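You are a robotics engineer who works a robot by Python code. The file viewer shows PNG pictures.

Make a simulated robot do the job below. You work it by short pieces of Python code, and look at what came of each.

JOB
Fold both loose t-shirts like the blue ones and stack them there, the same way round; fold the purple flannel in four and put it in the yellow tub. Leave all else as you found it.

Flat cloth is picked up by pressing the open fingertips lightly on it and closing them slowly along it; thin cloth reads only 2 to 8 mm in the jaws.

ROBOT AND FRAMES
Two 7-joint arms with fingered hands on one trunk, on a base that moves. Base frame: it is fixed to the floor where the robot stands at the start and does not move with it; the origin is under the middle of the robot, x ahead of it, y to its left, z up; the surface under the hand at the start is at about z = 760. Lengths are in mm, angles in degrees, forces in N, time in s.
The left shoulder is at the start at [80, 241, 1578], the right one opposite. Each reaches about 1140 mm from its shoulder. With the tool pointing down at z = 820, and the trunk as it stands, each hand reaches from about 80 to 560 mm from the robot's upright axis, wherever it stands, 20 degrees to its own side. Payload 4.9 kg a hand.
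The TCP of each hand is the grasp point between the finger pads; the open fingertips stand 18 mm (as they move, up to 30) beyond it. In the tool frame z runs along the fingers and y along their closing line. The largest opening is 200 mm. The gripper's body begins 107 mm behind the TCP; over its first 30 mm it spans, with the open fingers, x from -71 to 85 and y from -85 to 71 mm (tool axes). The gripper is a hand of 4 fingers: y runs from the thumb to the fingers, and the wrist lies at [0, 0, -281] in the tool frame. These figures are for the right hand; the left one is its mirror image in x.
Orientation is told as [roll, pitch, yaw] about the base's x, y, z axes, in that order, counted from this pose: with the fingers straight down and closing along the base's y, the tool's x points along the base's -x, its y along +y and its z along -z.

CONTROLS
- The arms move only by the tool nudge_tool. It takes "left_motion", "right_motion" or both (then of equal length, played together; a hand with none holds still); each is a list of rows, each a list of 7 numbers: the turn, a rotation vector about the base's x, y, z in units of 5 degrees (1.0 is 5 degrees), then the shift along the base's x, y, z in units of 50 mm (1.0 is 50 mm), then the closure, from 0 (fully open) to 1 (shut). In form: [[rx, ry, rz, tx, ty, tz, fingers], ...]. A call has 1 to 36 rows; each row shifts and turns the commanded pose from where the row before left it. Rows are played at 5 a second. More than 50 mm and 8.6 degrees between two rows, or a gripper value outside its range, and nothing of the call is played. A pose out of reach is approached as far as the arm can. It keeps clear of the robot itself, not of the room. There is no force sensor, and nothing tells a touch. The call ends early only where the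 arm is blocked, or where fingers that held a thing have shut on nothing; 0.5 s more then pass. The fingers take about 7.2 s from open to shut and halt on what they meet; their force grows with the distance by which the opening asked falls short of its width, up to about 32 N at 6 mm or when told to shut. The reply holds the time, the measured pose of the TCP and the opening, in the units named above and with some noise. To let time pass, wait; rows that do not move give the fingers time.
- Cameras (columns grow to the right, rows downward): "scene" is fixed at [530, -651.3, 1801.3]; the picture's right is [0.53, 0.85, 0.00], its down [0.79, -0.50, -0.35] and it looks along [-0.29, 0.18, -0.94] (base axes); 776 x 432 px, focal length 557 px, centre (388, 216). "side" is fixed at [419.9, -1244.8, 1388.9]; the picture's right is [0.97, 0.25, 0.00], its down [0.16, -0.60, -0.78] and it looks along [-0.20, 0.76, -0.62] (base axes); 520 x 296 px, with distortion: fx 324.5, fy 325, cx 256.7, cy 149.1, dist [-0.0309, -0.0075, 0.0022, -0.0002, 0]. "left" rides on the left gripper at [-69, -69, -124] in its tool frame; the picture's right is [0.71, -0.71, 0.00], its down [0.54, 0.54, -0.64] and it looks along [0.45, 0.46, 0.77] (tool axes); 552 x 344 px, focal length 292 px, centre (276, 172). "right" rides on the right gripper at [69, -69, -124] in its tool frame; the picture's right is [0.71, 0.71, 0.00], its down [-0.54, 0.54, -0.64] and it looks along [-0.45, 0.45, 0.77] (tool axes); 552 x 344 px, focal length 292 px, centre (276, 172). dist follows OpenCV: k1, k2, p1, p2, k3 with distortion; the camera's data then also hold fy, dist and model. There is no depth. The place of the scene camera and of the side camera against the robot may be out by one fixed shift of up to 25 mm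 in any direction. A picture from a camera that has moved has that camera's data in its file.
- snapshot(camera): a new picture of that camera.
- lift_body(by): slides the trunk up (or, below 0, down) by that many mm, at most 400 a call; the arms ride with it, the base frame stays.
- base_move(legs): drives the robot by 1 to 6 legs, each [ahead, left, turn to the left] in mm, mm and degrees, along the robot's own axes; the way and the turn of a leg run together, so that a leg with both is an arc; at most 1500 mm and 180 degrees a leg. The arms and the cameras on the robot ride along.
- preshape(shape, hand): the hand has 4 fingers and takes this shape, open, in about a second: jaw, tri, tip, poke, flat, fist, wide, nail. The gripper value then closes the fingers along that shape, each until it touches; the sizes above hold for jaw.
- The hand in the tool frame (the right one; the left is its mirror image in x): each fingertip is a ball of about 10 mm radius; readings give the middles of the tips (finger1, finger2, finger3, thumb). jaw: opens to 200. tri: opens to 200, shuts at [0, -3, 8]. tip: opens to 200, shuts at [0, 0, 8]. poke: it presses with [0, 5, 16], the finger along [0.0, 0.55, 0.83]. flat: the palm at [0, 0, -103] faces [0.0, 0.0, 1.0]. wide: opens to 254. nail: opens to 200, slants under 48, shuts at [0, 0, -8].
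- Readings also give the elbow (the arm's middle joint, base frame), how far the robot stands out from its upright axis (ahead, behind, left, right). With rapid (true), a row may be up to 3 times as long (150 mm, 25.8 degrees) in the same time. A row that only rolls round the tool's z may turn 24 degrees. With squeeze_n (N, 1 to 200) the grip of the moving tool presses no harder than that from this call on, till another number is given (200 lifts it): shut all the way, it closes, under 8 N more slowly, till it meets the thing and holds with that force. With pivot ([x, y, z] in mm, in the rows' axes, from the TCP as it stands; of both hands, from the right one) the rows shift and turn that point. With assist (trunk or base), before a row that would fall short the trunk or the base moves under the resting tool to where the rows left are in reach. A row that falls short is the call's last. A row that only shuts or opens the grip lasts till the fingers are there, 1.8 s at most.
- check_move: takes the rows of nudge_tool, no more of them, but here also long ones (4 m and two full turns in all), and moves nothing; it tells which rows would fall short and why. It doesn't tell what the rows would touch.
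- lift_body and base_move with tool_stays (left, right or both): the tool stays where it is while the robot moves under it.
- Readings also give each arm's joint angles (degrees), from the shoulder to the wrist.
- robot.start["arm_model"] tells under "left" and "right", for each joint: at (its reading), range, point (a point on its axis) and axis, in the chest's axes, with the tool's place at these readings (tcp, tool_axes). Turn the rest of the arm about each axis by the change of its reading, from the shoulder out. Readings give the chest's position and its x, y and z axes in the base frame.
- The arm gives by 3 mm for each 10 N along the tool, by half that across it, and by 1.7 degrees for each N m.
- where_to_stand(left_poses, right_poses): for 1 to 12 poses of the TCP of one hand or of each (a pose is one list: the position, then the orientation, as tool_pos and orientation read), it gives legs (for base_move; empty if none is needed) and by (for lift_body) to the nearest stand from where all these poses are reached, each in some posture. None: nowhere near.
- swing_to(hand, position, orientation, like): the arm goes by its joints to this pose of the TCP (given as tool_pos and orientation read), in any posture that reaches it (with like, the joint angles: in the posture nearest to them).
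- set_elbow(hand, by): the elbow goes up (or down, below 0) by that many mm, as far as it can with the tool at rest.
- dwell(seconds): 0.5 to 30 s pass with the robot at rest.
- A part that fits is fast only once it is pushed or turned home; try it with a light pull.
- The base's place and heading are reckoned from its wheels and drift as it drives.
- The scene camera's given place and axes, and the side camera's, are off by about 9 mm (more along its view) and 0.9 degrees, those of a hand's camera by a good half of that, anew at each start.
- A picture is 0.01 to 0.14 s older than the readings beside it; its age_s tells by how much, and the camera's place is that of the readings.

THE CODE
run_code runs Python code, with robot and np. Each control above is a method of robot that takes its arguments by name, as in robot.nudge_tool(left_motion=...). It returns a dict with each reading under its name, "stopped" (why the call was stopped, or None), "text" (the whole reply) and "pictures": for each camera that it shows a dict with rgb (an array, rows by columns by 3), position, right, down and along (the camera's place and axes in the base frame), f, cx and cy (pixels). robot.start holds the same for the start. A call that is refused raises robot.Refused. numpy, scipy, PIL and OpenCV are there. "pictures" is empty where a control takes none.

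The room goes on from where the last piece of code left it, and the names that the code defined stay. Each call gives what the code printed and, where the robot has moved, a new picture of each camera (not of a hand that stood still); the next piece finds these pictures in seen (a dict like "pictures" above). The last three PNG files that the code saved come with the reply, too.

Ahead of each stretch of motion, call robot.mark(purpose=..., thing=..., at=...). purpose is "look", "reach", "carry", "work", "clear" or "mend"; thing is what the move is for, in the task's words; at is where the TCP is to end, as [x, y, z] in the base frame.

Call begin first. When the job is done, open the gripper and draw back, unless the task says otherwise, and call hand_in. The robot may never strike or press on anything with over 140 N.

Request:
begin()

```text
The code runs in /workdir/runs/start0.
t: 0.0
left_tool_pos: [579.6, -93.2, 1015.7]
left_orientation: [0.0, 0.1, 0.0]
left_width: 200.0
left_shape: jaw
left_fingertips: [[-109.6, 0.1, 7.6], [0.3, 109.8, 8.2], [110.7, -0.5, 8.1], [0.0, -110.3, 7.4]]
left_joint angles: [-35.5, 21.3, 2.3, 91.5, -0.9, -112.7, 123.0]
left_elbow: [244.0, 126.0, 1177.0]
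right_tool_pos: [354.8, -524.3, 978.7]
right_orientation: [0.0, 0.0, 0.0]
right_width: 200.0
right_shape: jaw
right_fingertips: [[109.0, 0.1, 7.4], [0.4, 109.0, 6.9], [-108.7, 0.1, 7.8], [0.3, -110.7, 7.5]]
right_joint angles: [20.1, -6.2, 24.0, 119.9, 2.8, -114.1, -132.8]
right_elbow: [64.0, -253.0, 1130.0]
trunk travel left (down, up): [-596.0, 244.0]
robot x, y, heading: [-2.7, 0.6, -0.1]
stands out: [700.0, 300.0, 350.0, 640.0]
chest position: [4.3, -2.7, 1578.3]
chest axes: [[1.0, 0.0, -0.0027], [0.0, 1.0, 0.0017], [0.0027, -0.0017, 1.0]]
at 0 s; pictures: scene, right, left, side
```

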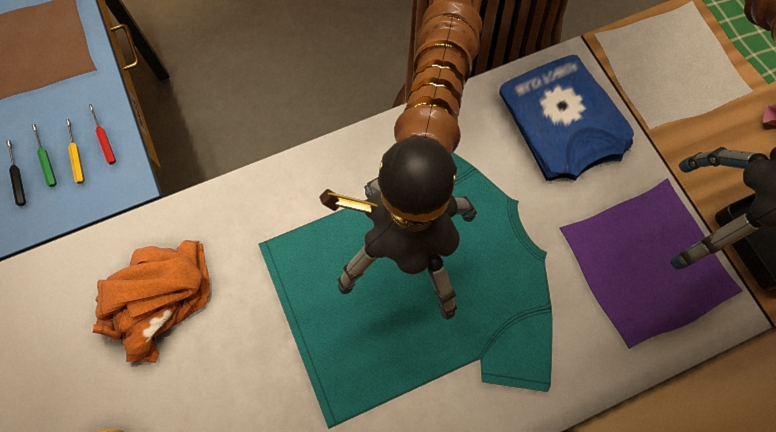

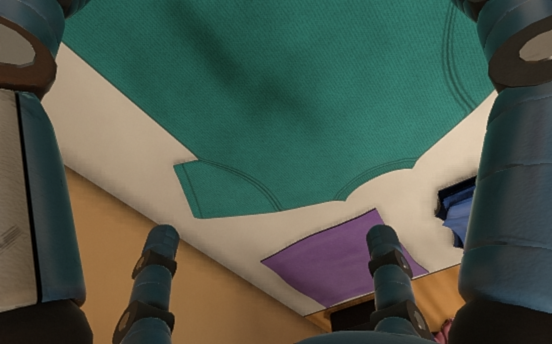

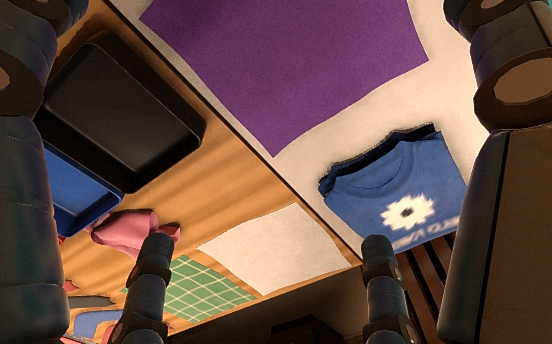

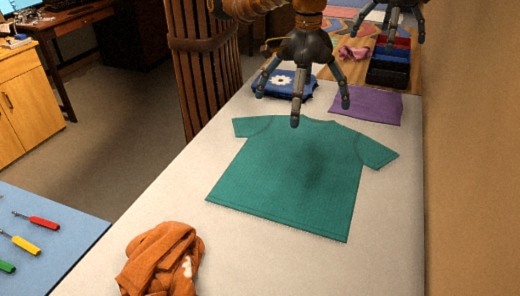

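```python
import cv2, json
from PIL import Image
print(robot.start.keys())
print(json.dumps(robot.start['arm_model'],default=lambda o: np.array(o).tolist()))
P=robot.start['pictures']
for k,v in P.items():
    print(k,{a:(b if a!='rgb' else b.shape) for a,b in v.items()})
def save(p,name,s=2,crop=None):
    im=p['rgb'] if isinstance(p,dict) else p
    if crop: im=im[crop[1]:crop[3],crop[0]:crop[2]]
    Image.fromarray(np.ascontiguousarray(im)).resize((int(im.shape[1]*s),int(im.shape[0]*s)),Image.BICUBIC).save(name)
save(P['scene'],'a.png',2)
save(P['side'],'b.png',3)
save(P['left'],'c.png',2.5)
```

```text
dict_keys(['stopped', 'text', 't', 'left_tool_pos', 'left_orientation', 'left_width', 'left_shape', 'left_fingertips', 'left_joint angles', 'left_elbow', 'right_tool_pos', 'right_orientation', 'right_width', 'right_shape', 'right_fingertips', 'right_joint angles', 'right_elbow', 'trunk travel left (down, up)', 'robot x, y, heading', 'stands out', 'chest position', 'chest axes', 'pictures', 'arm_model'])
{"left": {"at": [-35.53, 21.28, 2.3, 91.49, -0.88, -112.68, 123.02], "range": [[-107.0, 107.0], [-66.0, 124.0], [-147.0, 147.0], [2.0, 147.0], [-164.0, 164.0], [-115.0, 115.0], [-172.0, 172.0]], "point": [[75.5, 243.8, 110.2], [75.7, 243.6, -0.1], [115.7, 215.1, -124.9], [241.3, 127.6, -401.1], [356.4, 51.9, -387.8], [573.1, -89.0, -278.4], [573.4, -89.2, -348.4]], "axis": [[-0.0027, 0.0017, 1.0], [-0.5811, -0.8139, -0.0002], [-0.2979, 0.2125, 0.9306], [-0.5502, -0.8349, 0.0145], [-0.7721, 0.5021, -0.3897], [-0.5453, -0.8383, 0.0003], [-0.0035, 0.0026, 1.0]], "slides": [false, false, false, false, false, false, false], "tcp": [574.1, -89.7, -559.1], "tool_axes": [[-1.0, 0.0004, -0.0035], [0.0004, 1.0, -0.0026], [0.0035, -0.0026, -1.0]]}, "right": {"at": [20.09, -6.16,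 24.01, 119.87, 2.76, -114.06, -132.84], "range": [[-107.0, 107.0], [-66.0, 124.0], [-147.0, 147.0], [2.0, 147.0], [-164.0, 164.0], [-115.0, 115.0], [-172.0, 172.0]], "point": [[75.5, -238.0, 111.1], [75.7, -238.2, 0.8], [62.6, -233.5, -132.7], [61.4, -251.2, -447.9], [160.8, -346.1, -431.0], [348.1, -520.1, -315.1], [348.5, -520.3, -385.1]], "axis": [[0.0027, -0.0017, -1.0], [-0.3435, -0.9391, 0.0007], [-0.0981, 0.0352, -0.9946], [-0.6938, -0.7189, 0.043], [0.6675, -0.6196, 0.4129], [-0.68, -0.7332, -0.0008], [0.0047, -0.0033, -1.0]], "slides": [false, false, false, false, false, false, false], "tcp": [349.5, -521.0, -595.8], "tool_axes": [[-1.0, 0.0001, -0.0047], [0.0001, 1.0, -0.0033], [0.0047, -0.0033, -1.0]]}}
scene {'position': array([ 530. , -651.3, 1801.3]), 'right': array([0.5315, 0.847 , 0.    ]), 'down': array([ 0.7948, -0.4988, -0.3456]), 'along': array([-0.2927,  0.1837, -0.9384]), 'f': 557.1, 'cx': 388.0, 'cy': 216.0, 'age_s': 0.102, 'rgb': (432, 776, 3)}
right {'position': array([ 286. , -593.5, 1102.7]), 'right': array([-7.071e-01,  7.072e-01,  7.000e-04]), 'down': array([0.5429, 0.5422, 0.6413]), 'along': array([ 0.4531,  0.4538, -0.7674]), 'f': 292.2, 'cx': 276.0, 'cy': 172.0, 'age_s': 0.119, 'rgb': (344, 552, 3)}
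left {'position': array([ 649.4, -162.2, 1139.5]), 'right': array([-0.7073, -0.7069,  0.0026]), 'down': array([-0.5392,  0.542 ,  0.6445]), 'along': array([-0.457 ,  0.4545, -0.7646]), 'f': 292.2, 'cx': 276.0, 'cy': 172.0, 'age_s': 0.124, 'rgb': (344, 552, 3)}
side {'position': array([  419.9, -1244.8,  1388.9]), 'right': array([0.9673, 0.2538, 0.    ]), 'down': array([ 0.1575, -0.6003, -0.7841]), 'along': array([-0.199 ,  0.7584, -0.6206]), 'f': 324.5, 'cx': 256.7, 'cy': 149.1, 'fy': 325.0, 'dist': array([-0.0309, -0.0075,  0.0022, -0.0002,  0.    ]), 'model': 'radial', 'age_s': 0.125, 'rgb': (296, 520, 3)}
at 0 s; pictures: a.png, b.png, c.png
```

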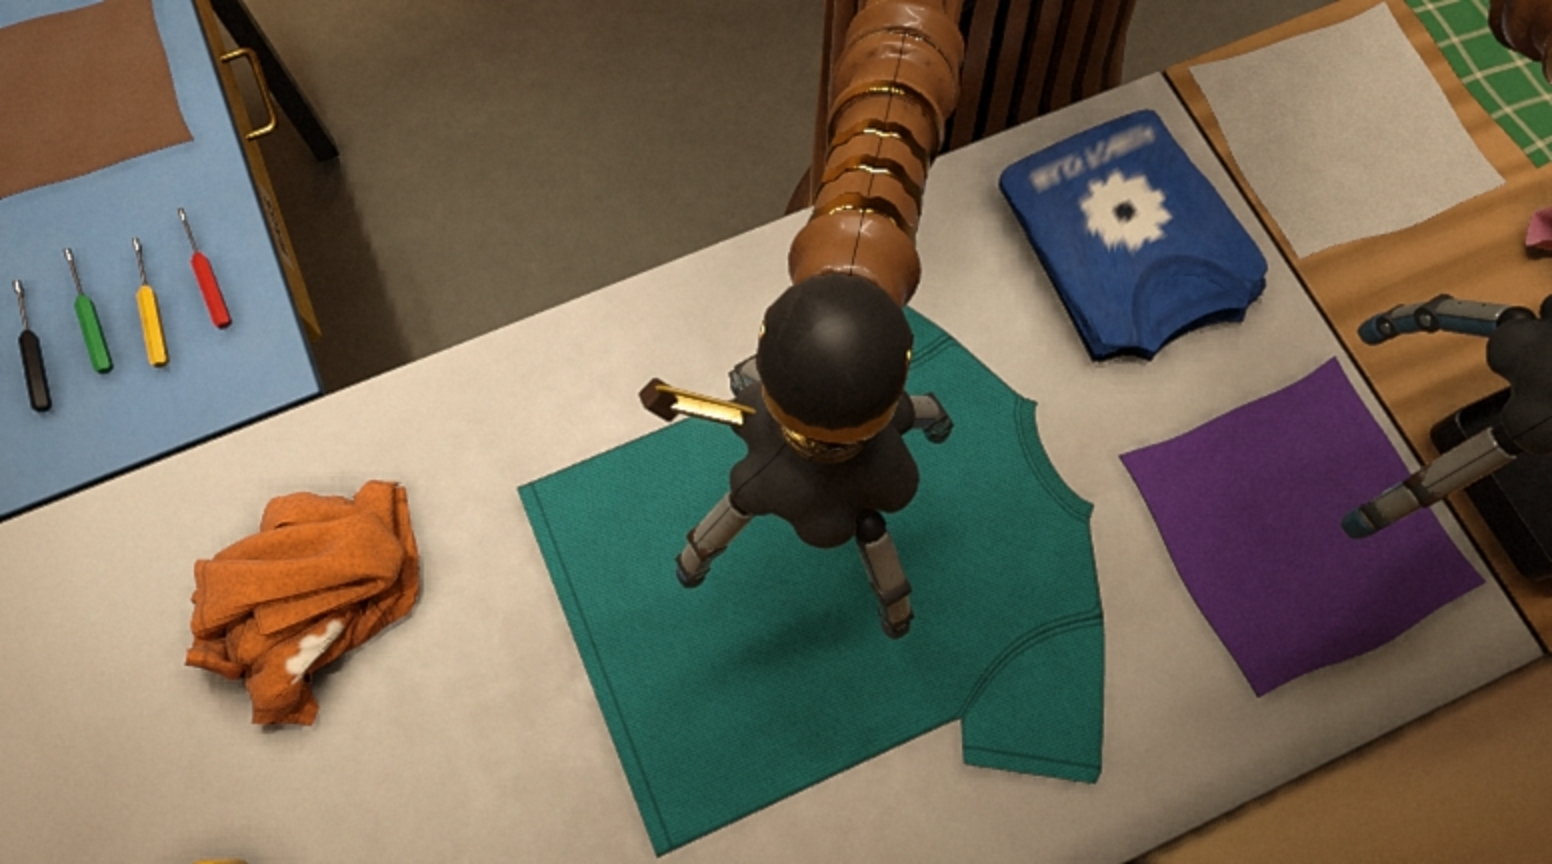

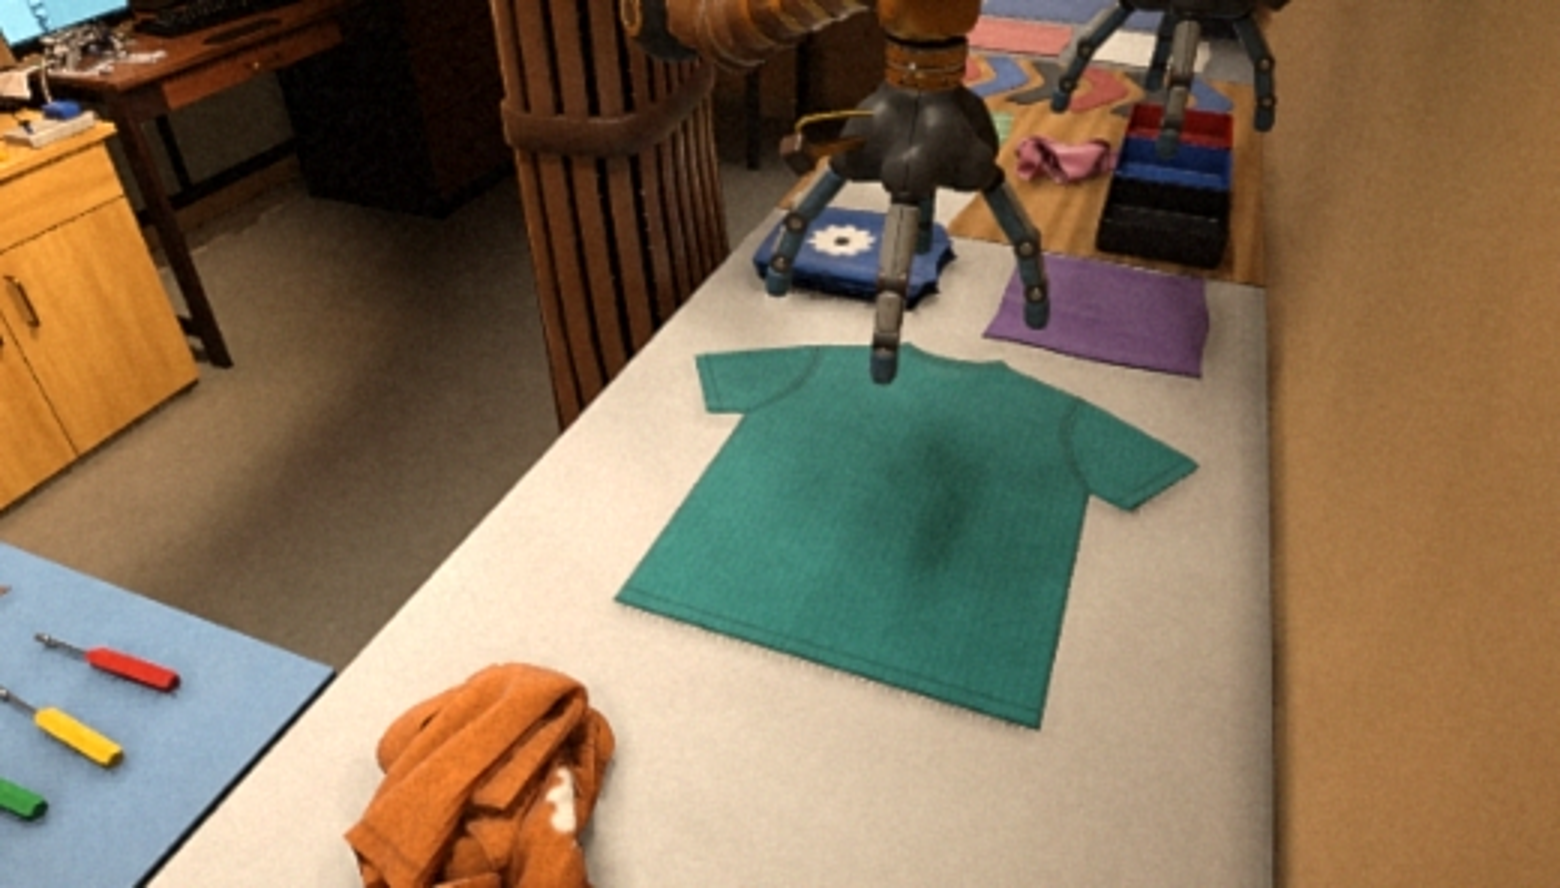

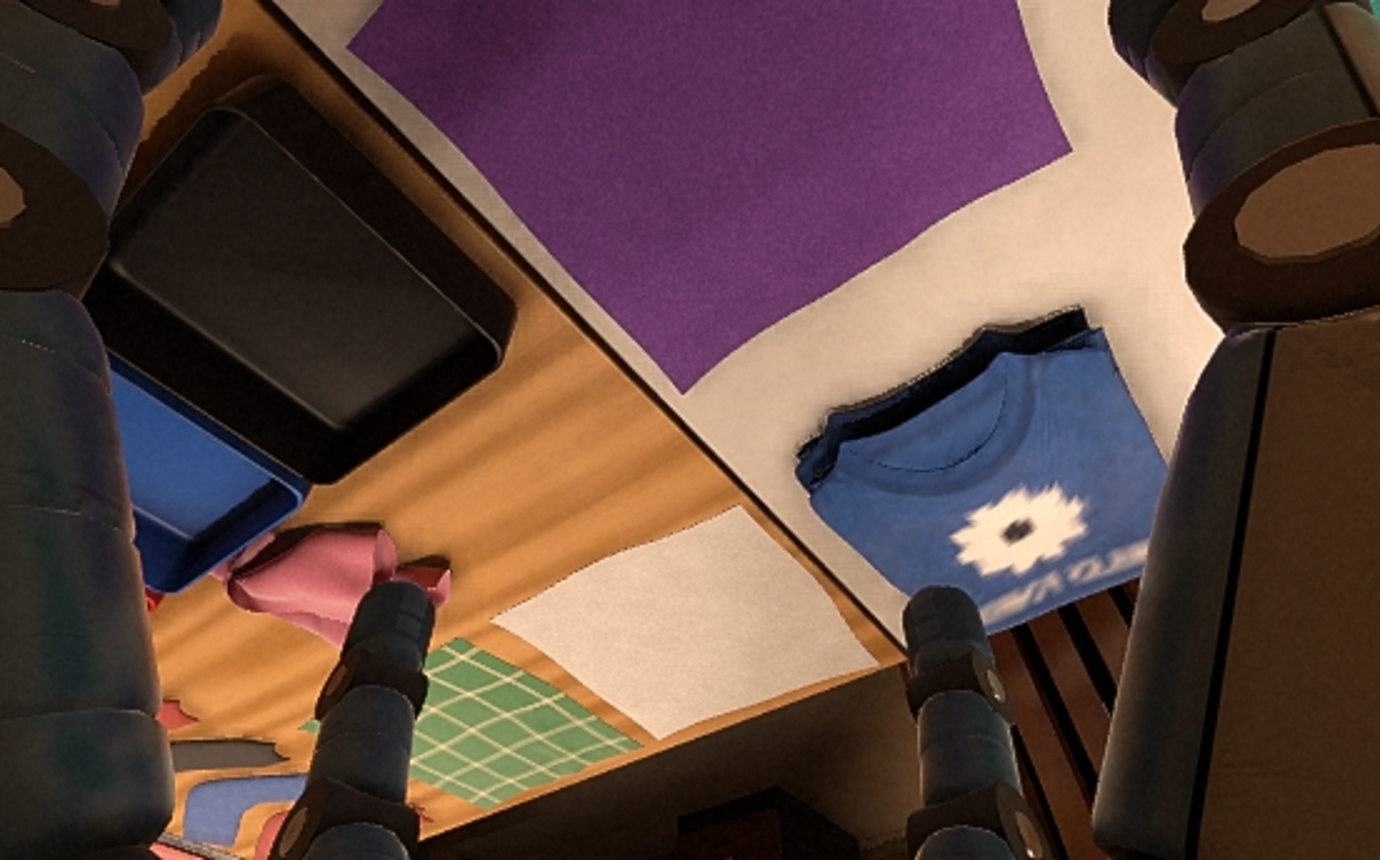

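```python
from scipy.spatial.transform import Rotation as Rot
def proj(p,X):
    X=np.asarray(X,float); d=X-p['position']
    z=d@p['along']; x=(d@p['right'])/z; y=(d@p['down'])/z
    if 'dist' in p:
        k1,k2,p1,p2,k3=p['dist']; r2=x*x+y*y; c=1+k1*r2+k2*r2**2+k3*r2**3
        x,y=x*c+2*p1*x*y+p2*(r2+2*x*x), y*c+p1*(r2+2*y*y)+2*p2*x*y
    u=p['cx']+p['f']*x; v=p['cy']+p.get('fy',p['f'])*y
    u=np.where(z>1,u,-1e4)
    return np.stack([u,v],-1)
def ray(p,u,v):
    x=(u-p['cx'])/p['f']; y=(v-p['cy'])/p.get('fy',p['f'])
    if 'dist' in p:
        x,y=cv2.undistortPoints(np.array([[[x,y]]],float),np.eye(3),np.array(p['dist']))[0,0]
    d=p['along']+x*p['right']+y*p['down']; return d/np.linalg.norm(d)
def bp(p,u,v,z=760):
    d=ray(p,u,v); return p['position']+d*(z-p['position'][2])/d[2]
def tri(obs):
    A=np.zeros((3,3));b=np.zeros(3)
    for p,u,v in obs:
        d=ray(p,u,v);M=np.eye(3)-np.outer(d,d);A+=M;b+=M@p['position']
    X=np.linalg.solve(A,b)
    return X,[float(np.linalg.norm(np.cross(X-p['position'],ray(p,u,v)))) for p,u,v in obs]
def ortho(p,name=None,xr=(50,850),yr=(-1400,200),z=760,s=1.0,grid=100,marks=None,gain=1.0):
    # picture: up = +x, left = +y  (as the robot sees)
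    xs=np.arange(xr[1],xr[0],-1/s); ys=np.arange(yr[1],yr[0],-1/s)
    X,Y=np.meshgrid(xs,ys,indexing='ij')
    uv=proj(p,np.stack([X,Y,np.full_like(X,z)],-1)).astype(np.float32)
    im=cv2.remap(np.ascontiguousarray(p['rgb']),uv[...,0]-0.5,uv[...,1]-0.5,cv2.INTER_CUBIC)
    if gain!=1: im=np.clip(im*gain,0,255).astype(np.uint8)
    if grid:
        o=im.copy()
        for x in range(int(np.ceil(xr[0]/grid))*grid,xr[1],grid):
            r=int((xr[1]-x)*s); cv2.line(o,(0,r),(o.shape[1],r),(255,255,255),1)
        for y in range(int(np.ceil(yr[0]/grid))*grid,yr[1],grid):
            c=int((yr[1]-y)*s); cv2.line(o,(c,0),(c,o.shape[0]),(255,255,255),1)
        im=cv2.addWeighted(o,0.3,im,0.7,0)
        for x in range(int(np.ceil(xr[0]/grid))*grid,xr[1],grid):
            r=int((xr[1]-x)*s); cv2.putText(im,str(x),(2,r-2),0,0.45,(255,255,0),1)
        for y in range(int(np.ceil(yr[0]/grid))*grid,yr[1],grid):
            c=int((yr[1]-y)*s); cv2.putText(im,str(y),(c+2,12),0,0.45,(255,255,0),1)
    for m in (marks or []):
        cv2.circle(im,(int((yr[1]-m[1])*s),int((xr[1]-m[0])*s)),4,(255,0,0),1)
    if name: Image.fromarray(im).save(name)
    return im
ortho(P['scene'],'a.png',xr=(-50,850))
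ortho(P['side'],'b.png',xr=(-50,850))
a=ortho(P['left'],None,yr=(-400,400),xr=(-50,850));b=ortho(P['right'],None,yr=(-700,100),xr=(-50,850))
Image.fromarray(np.hstack([a,b])).save('c.png')
```

```text
at 0 s; pictures: a.png, b.png, c.png
```

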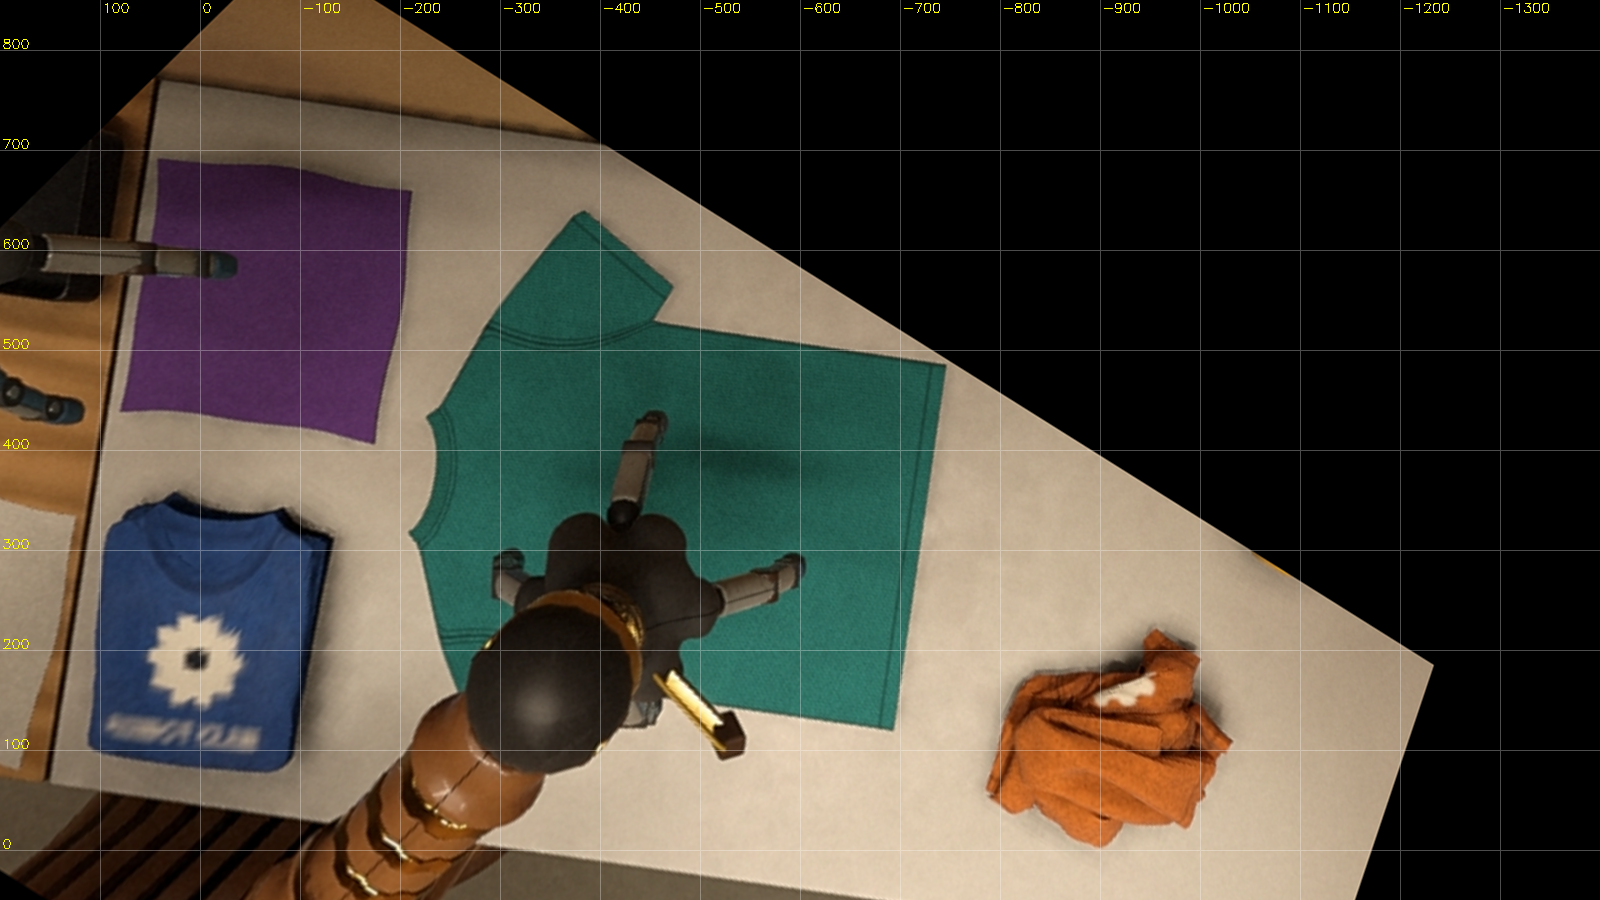

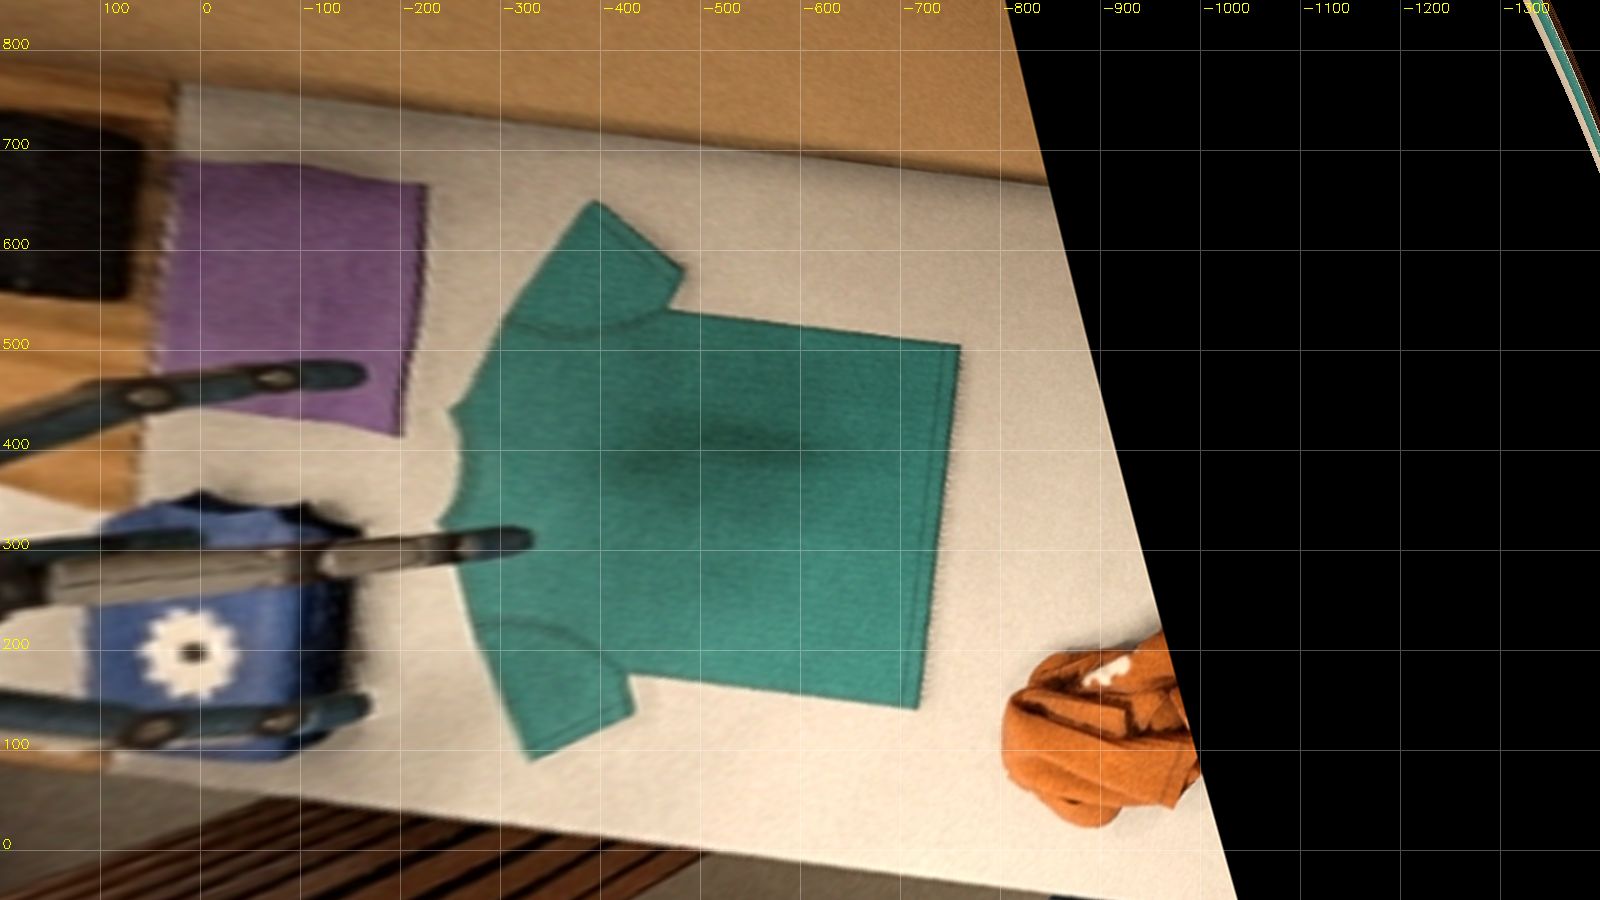

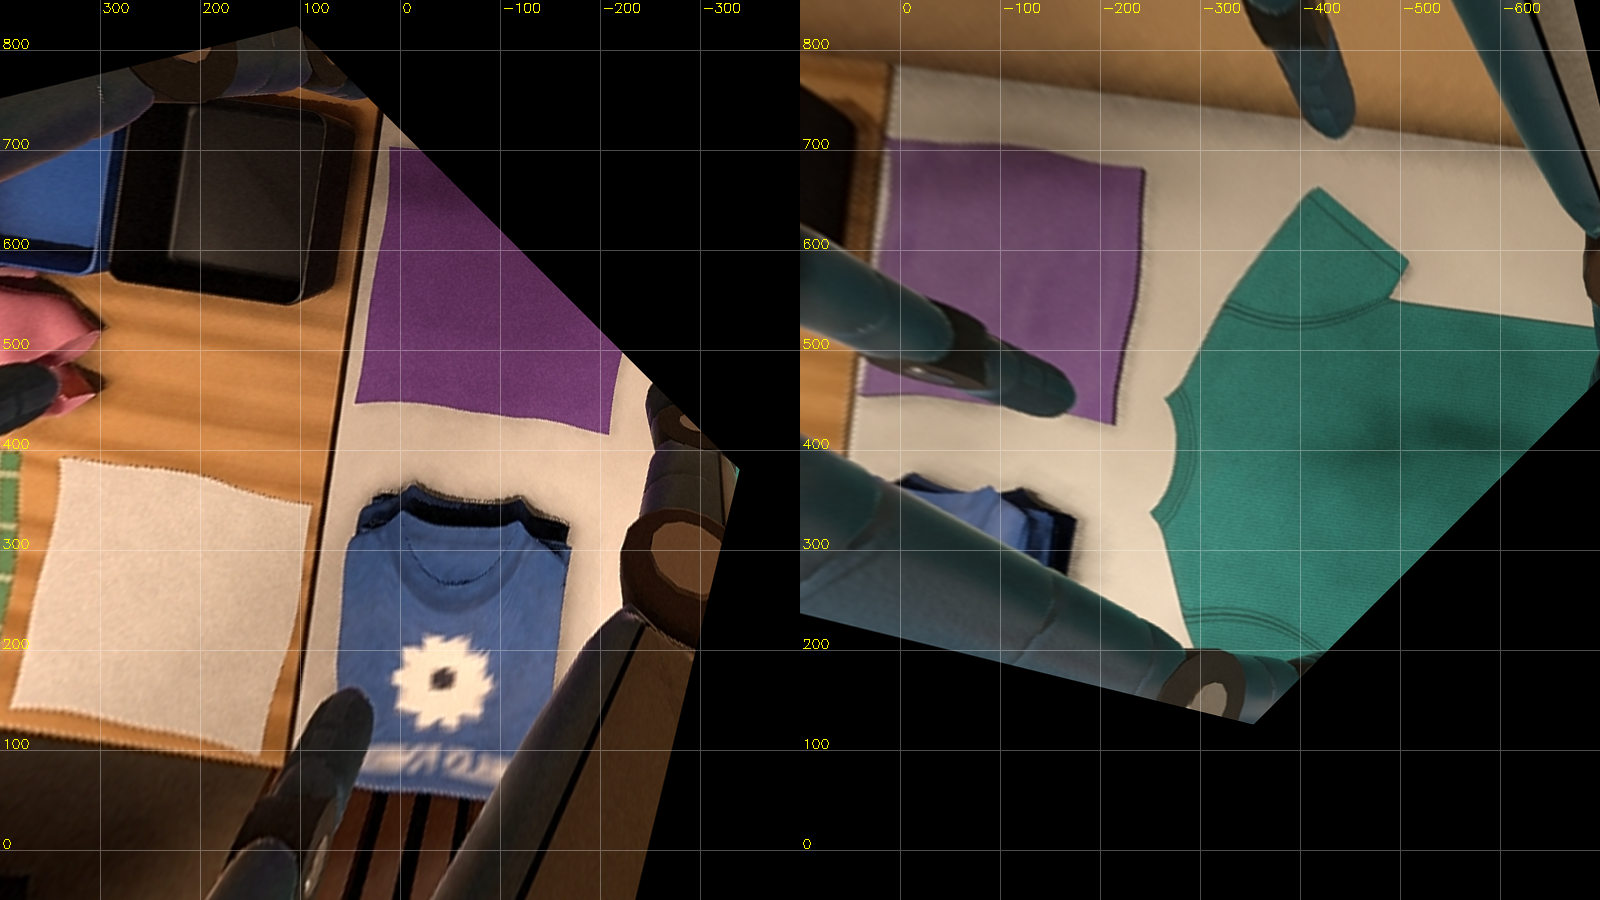

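```python
def snap(cam,n=1):
    ps=[robot.snapshot(camera=cam) for _ in range(n)]
    global last
    last=ps[-1]
    p=dict(ps[-1]['pictures'][cam])
    p['rgb']=np.mean([q['pictures'][cam]['rgb'].astype(float) for q in ps],0).round().astype(np.uint8)
    if cam in('left','right'):
        p['position']=np.mean([q['pictures'][cam]['position'] for q in ps],0)
    return p
S0={c:snap(c,4) for c in ['scene','side','left','right']}
print(last['text'])
def zoom(p,crop,s,name=None,marks=None,step=10,gain=1.0):
    im=p['rgb'][crop[1]:crop[3],crop[0]:crop[2]]
    im=cv2.resize(np.ascontiguousarray(im),None,fx=s,fy=s,interpolation=cv2.INTER_CUBIC)
    if gain!=1: im=(255*(im/255.)**(1/gain)).astype(np.uint8)
    if step:
        for u in range((crop[0]+step-1)//step*step,crop[2],step):
            c=int((u-crop[0])*s); cv2.line(im,(c,0),(c,6),(255,255,0),1)
            if u%(2*step)==0: cv2.putText(im,str(u),(c-10,18),0,0.4,(255,255,0),1)
        for v in range((crop[1]+step-1)//step*step,crop[3],step):
            r=int((v-crop[1])*s); cv2.line(im,(0,r),(6,r),(255,255,0),1)
            if v%(2*step)==0: cv2.putText(im,str(v),(8,r+4),0,0.4,(255,255,0),1)
    for m in (marks if marks is not None else []):
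        cv2.circle(im,(int((m[0]-crop[0])*s),int((m[1]-crop[1])*s)),4,(255,0,0),1)
    if name: Image.fromarray(im).save(name)
    return im
def Rtool(o): return Rot.from_euler('xyz',o,degrees=True).as_matrix()@np.diag([-1,1,-1.])
def tips(r,h): return np.array(r[h+'_tool_pos'])+np.array(r[h+'_fingertips'])@Rtool(r[h+'_orientation']).T
T0=np.vstack([tips(robot.start,'right'),tips(robot.start,'left')])
print(T0, proj(S0['scene'],T0), proj(S0['side'],T0))
zoom(S0['scene'],(240,130,776,432),3,'a.png',proj(S0['scene'],T0),gain=1.4)
zoom(S0['side'],(190,0,450,250),5,'b.png',proj(S0['side'],T0),gain=1.4)
zoom(S0['right'],(0,0,552,344),3,'c.png',proj(S0['right'],T0),gain=1.4)
```

```text
taken
[[ 245.8        -524.2         971.3       ]
 [ 354.4        -415.3         971.8       ]
 [ 463.5        -524.2         970.9       ]
 [ 354.5        -635.          971.2       ]
 [ 689.18656857  -93.1        1007.90872359]
 [ 579.28568876   16.6        1007.50053609]
 [ 468.88603145  -93.7        1007.79322019]
 [ 579.58708457 -203.5        1008.30001127]] [[360.69346412 214.47000445]
 [455.98903985 234.75272122]
 [437.00287962 331.70469619]
 [334.87100201 309.10173474]
 [775.93567869 301.10829838]
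 [774.50173307 203.17607008]
 [671.27254223 182.20586421]
 [666.3394697  277.83076   ]] [[262.28227747  97.92624379]
 [309.53841315  83.97961701]
 [347.9668209  109.38126147]
 [297.07522873 127.52846796]
 [424.00682126  43.19732872]
 [387.59719354  29.60485277]
 [355.99457253  36.63194437]
 [391.94867255  51.74601067]]
at 0 s; pictures: a.png, b.png, c.png
```

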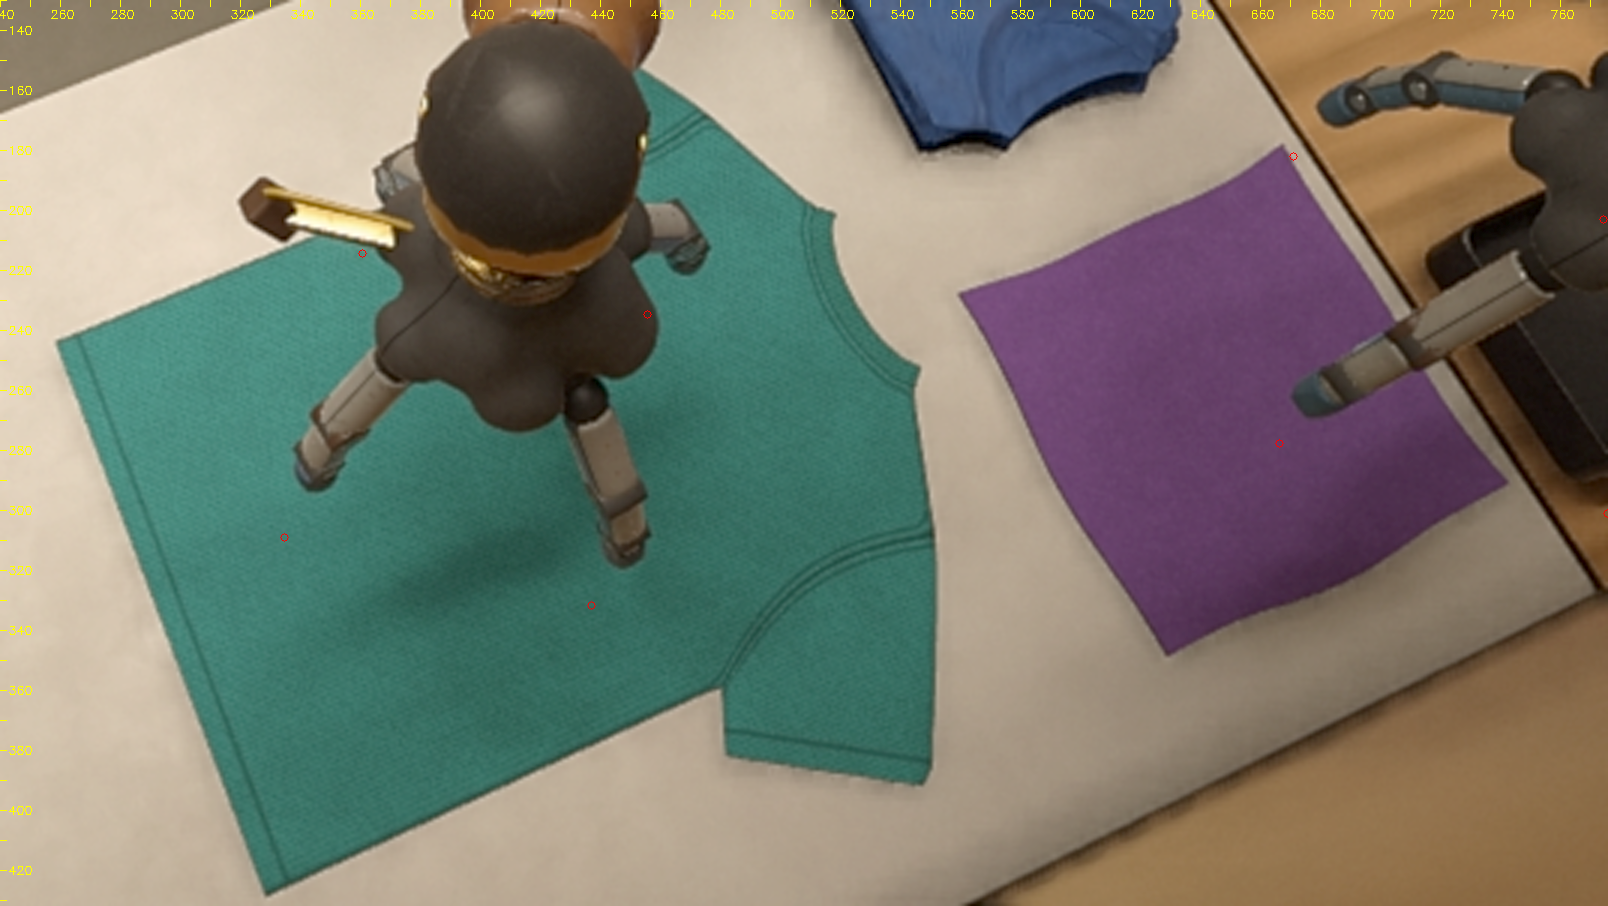

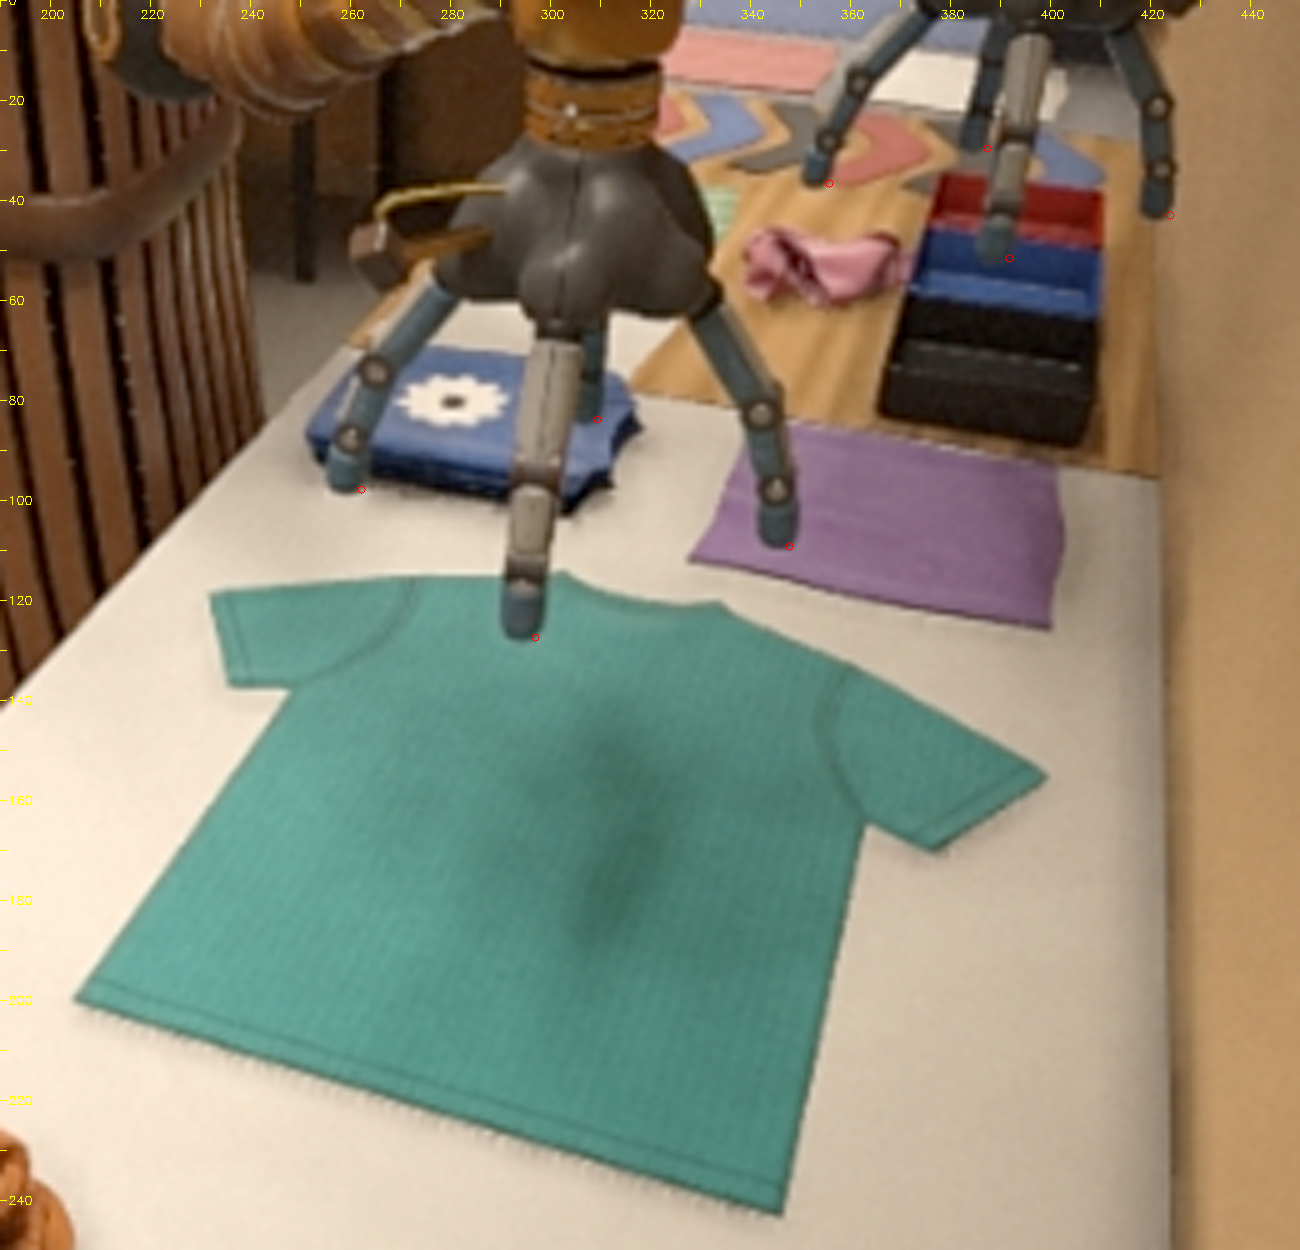

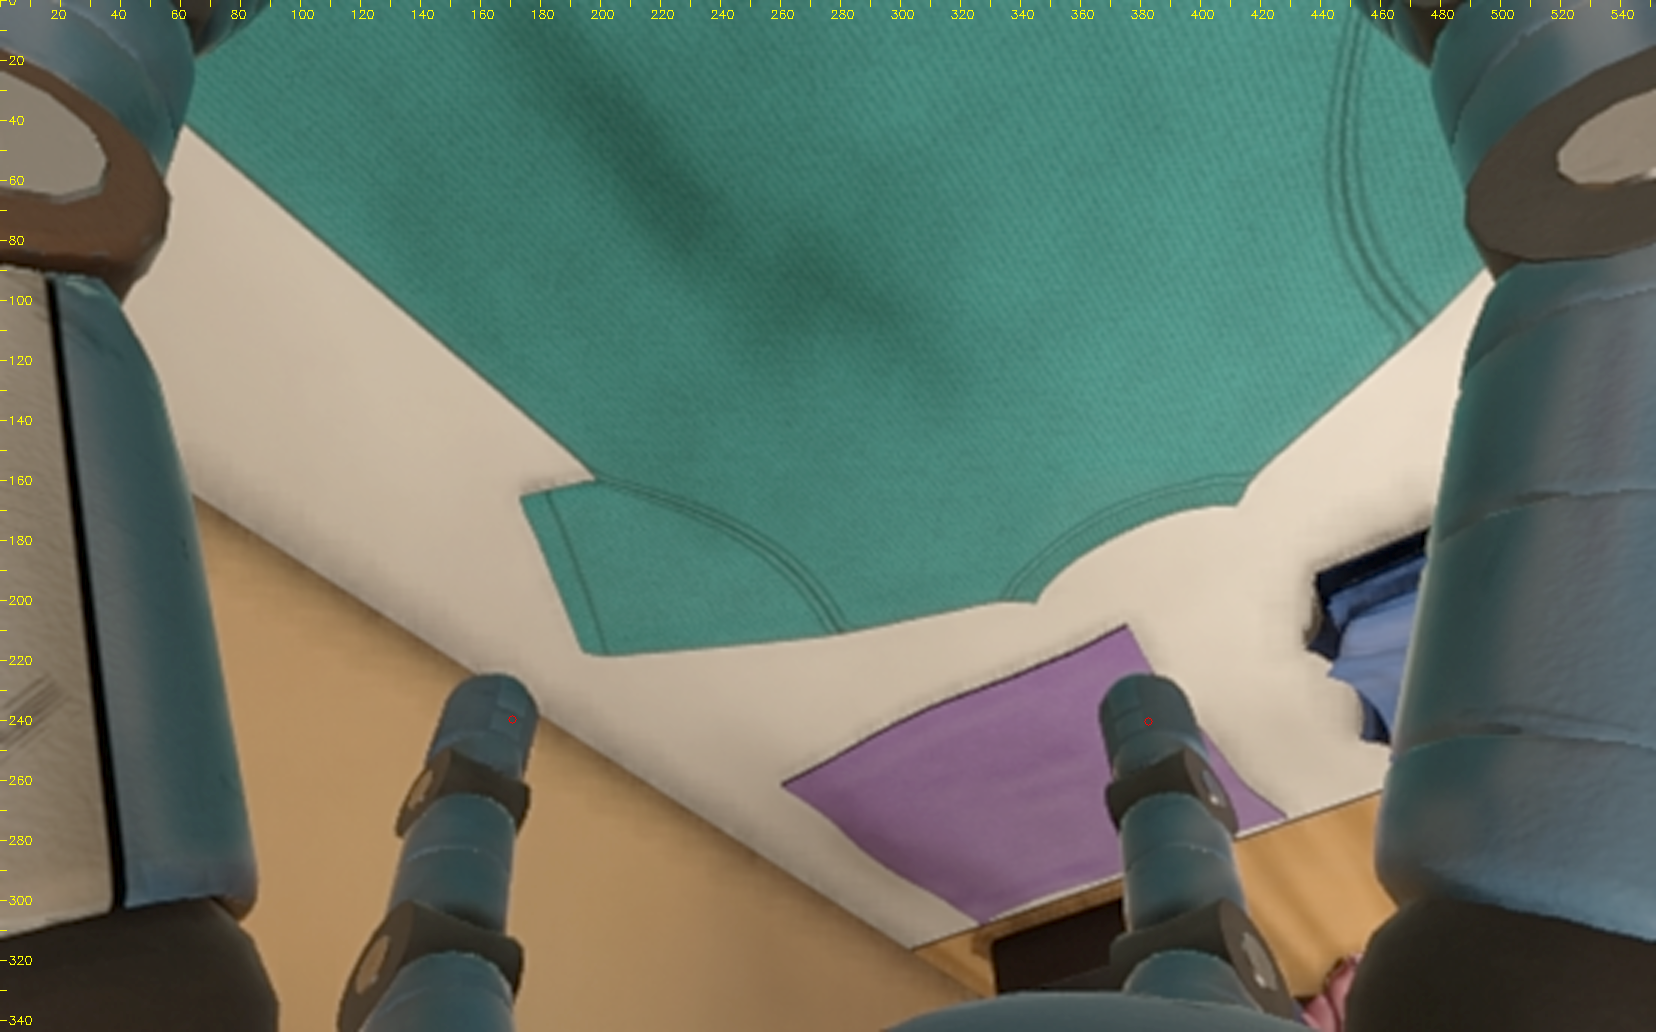

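```python
from scipy.optimize import least_squares
obs={'scene':dict(hn=(258.7,243.7),hf=(328.7,428.3),af=(480.7,359.3),slf=(481.7,382),suf=(547.7,391.7),cf=(546.7,252.3),cn=(518.3,201.3),fnr=(559.7,227.7),fnl=(668,178.3),ffl=(742.3,291),ffr=(629.3,348.7),tc=(772.7,327.3)),
'side':dict(hn=(204.6,200),hf=(346.6,243.2),af=(363.2,164.8),slf=(376.8,170.6),suf=(399.6,155.2),cf=(334,120.2),cn=(303.2,114.2),fnr=(327.6,112),ffr=(400.4,125.8),ffl=(401.6,93.6),tc=(422,95.4)),
'right':dict(af=(198.7,159.7),slf=(173,165.3),suf=(195,218),cf=(345.3,201.3),cn=(412.7,168.7),fnr=(375.7,208),ffr=(260.3,261.3),ffl=(327.3,307.3),fnl=(429,272.7),tc=(304,316.3)),
'left':dict(fnr=(429.2,60.4),fnl=(273.2,157.6),ffl=(138.4,18.8))}
tobs=[('scene',3,(345.3,287)),('scene',2,(447.7,312.3)),('scene',1,(468.3,214.7)),('scene',6,(686,165.3)),('scene',7,(678,262)),
('side',0,(259.2,94.6)),('side',3,(294.4,123.8)),('side',2,(345.4,105.6)),('side',1,(307.4,81)),('side',6,(353.2,34.4)),('side',7,(388.8,49.2)),('side',4,(421.2,40.6)),('side',5,(385,27.4)),
('right',2,(165.7,238.7)),('right',1,(381,238.7)),('left',5,(158.8,246.4)),('left',6,(376.8,248))]
names=list(obs['scene']); cams=['scene','side','right','left']
def adj(p,c):
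    q=dict(p); M=np.stack([p['right'],p['down'],p['along']],1)
    q['position']=p['position']+M@c[:3]
    M2=M@Rot.from_rotvec(np.radians(c[3:6])).as_matrix()
    q['right'],q['down'],q['along']=M2.T
    return q
def res(v):
    C={c:adj(S0[c],v[6*i:6*i+6]) for i,c in enumerate(cams)}
    zt=v[24]; sh=v[25:28]; pts={n:np.r_[v[28+2*i:30+2*i],zt+(0 if n=='tc' else 3)] for i,n in enumerate(names)}
    r=[]
    for c in cams:
        for n,uv in obs[c].items(): r+=list((proj(C[c],pts[n])-uv)/0.6)
    for c,i,uv in tobs: r+=list((proj(C[c],T0[i])-uv)/(1.0 if c in('scene','side') else 2.0))
    for i,c in enumerate(cams):
        d=C[c]['position']-S0[c]['position']
        if i<2: r+=list((d-sh)/7)+list(v[6*i+3:6*i+6]/0.7)
        else: r+=list(d/3.5)+list(v[6*i+3:6*i+6]/0.4)
    r+=list(sh/15)+[(zt-760)/10]
    return np.array(r)
v0=np.r_[np.zeros(24),760,0,0,0,np.concatenate([bp(S0['scene'],*obs['scene'][n])[:2] for n in names])]
sol=least_squares(res,v0); v=sol.x
np.set_printoptions(precision=1,suppress=True,linewidth=170)
cov=np.linalg.inv(sol.jac.T@sol.jac)
print(v[:24].reshape(4,6),'zt',v[24],np.sqrt(cov[24,24]),v[25:28]); print(sol.fun)
CAL={c:v[6*i:6*i+6] for i,c in enumerate(cams)}
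for i,n in enumerate(names): print(n,v[28+2*i:30+2*i])
def cal(p,c): return adj(p,CAL[c])
C0={c:cal(S0[c],c) for c in cams}
for n,uv in dict(sun=(232,118.6),sln=(235.6,137.6),an=(248,137.8)).items(): print(n,bp(C0['side'],*uv,z=v[24]+3))
for uv in [(0,261),(160,198),(582,37)]: print('near edge',bp(C0['scene'],*uv,z=v[24]))
for uv in [(561,432),(772,328)]: print('far edge',bp(C0['scene'],*uv,z=v[24]))
print('blue table corner',tri([(C0['scene'],160,197),(C0['side'],111,222.5)]))
print('flower',tri([(C0['scene'],562.5,105.5),(C0['side'],280.6,80.4),(C0['left'],407.6,212)]))
for c,uvs in [('scene',[(412,5),(406,100),(567,0),(560,42)]),('side',[(165,0),(186,140),(237,25),(243,84)])]:
    for uv in uvs: print(c,uv,bp(C0[c],*uv,z=760),bp(C0[c],*uv,z=1000),bp(C0[c],*uv,z=400))
```

```text
[[-8.8 12.9  0.4 -1.3 -0.6 -0.9]
 [ 3.2 13.3 -5.3  0.4  0.1  0.4]
 [ 2.1  2.4  3.7  0.1  0.2 -0.1]
 [ 4.2 -3.7  4.   0.3  0.4 -0.5]] zt 761.1383630249444 1.4598645435378768 [  5.3 -11.3  -5.4]
[ 0.2  0.3  0.2  0.1 -0.6 -0.5  0.2  0.6 -0.1 -0.1 -0.2 -0.3  0.3  0.1 -0.5 -0.1 -0.6 -0.   0.6  0.7 -0.4  0.3  0.  -0.5 -0.4 -0.2 -0.2  0.1  0.9 -0.6 -0.8  0.5  0.9
  0.4  0.3 -0.4 -0.8 -0.8 -0.  -0.6  0.2 -0.1  0.3 -0.9  0.1  0.6 -0.2  0.2  0.3  0.   0.5 -0.3 -0.2  0.1 -0.3 -0.2  0.9  0.7  0.5  0.3 -0.5 -0.4  0.  -0.8 -0.5  0.3
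 -0.  -0.8 -0.8 -0.   0.5  0.4  0.6  0.2 -0.3 -1.  -0.5  0.7  0.2  0.4  1.  -0.7  1.   0.7  0.3 -0.1 -0.2  0.2 -0.3  0.4 -0.1  0.6 -0.1  0.2 -0.7  0.3 -0.6  0.6 -0.4
 -0.2 -0.2  0.2  0.5  0.2  0.1  0.1  0.  -0.4  0.1 -1.8 -0.9 -1.3  0.1  0.  -0.3  0.5  0.1  0.6  0.4  1.3 -0.4  0.3  0.5 -0.2 -0.8 -0.9 -1.5  0.7  1.  -1.4  0.4 -0.8
 -0.4  0.1]
hn [ 148.7 -729.4]
hf [ 509.3 -775.5]
af [ 548. -485.]
slf [ 582.8 -505.4]
suf [ 655.7 -414.9]
cf [ 448.6 -264.9]
cn [ 336.1 -250.6]
fnr [ 421.7 -214.3]
fnl [450.2  33. ]
ffl [699.    2.8]
ffr [ 672.  -245.1]
tc [777.2   6.1]
sun [  99.2 -343.2  764.1]
sln [ 145.5 -448.8  764.1]
an [ 184.8 -440.2  764.1]
near edge [  -79.  -1170.6   761.1]
near edge [ -39.3 -855.3  761.1]
near edge [ 92.1  94.7 761.1]
far edge [ 721.9 -434.   761.1]
far edge [777.9   3.6 761.1]
blue table corner (array([ -42. , -854.6,  763.5]), [1.8245192272334476, 1.8245192272334254])
flower (array([217.8, -64.5, 792.2]), [0.727081016300947, 0.3692831783250946, 1.068987946670452])
scene (412, 5) [-176.1 -179.5  760. ] [ -11.3 -291.9 1000. ] [-423.3  -10.8  400. ]
scene (406, 100) [  25.  -319.5  760. ] [ 143.2 -399.5 1000. ] [-152.3 -199.4  400. ]
scene (567, 0) [ -5.4 127.6 760. ] [ 119.8  -56.  1000. ] [-193.3  402.9  400. ]
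scene (560, 42) [ 77.   46.3 760. ] [ 183.2 -118.4 1000. ] [-82.3 293.4 400. ]
side (165, 0) [-941.1 1175.6  760. ] [-413.3  237.  1000. ] [-1732.8  2583.5   400. ]
side (186, 140) [  -8.6 -494.8  760. ] [ 159.2 -788.6 1000. ] [-260.3  -54.   400. ]
side (237, 25) [-201.8  690.7  760. ] [  40.6  -60.8 1000. ] [-565.4 1817.8  400. ]
side (243, 84) [ 59.4 -69.8 760. ] [ 201.  -527.7 1000. ] [-152.9  617.   400. ]
at 0 s; pictures: none, as the robot has not moved
```

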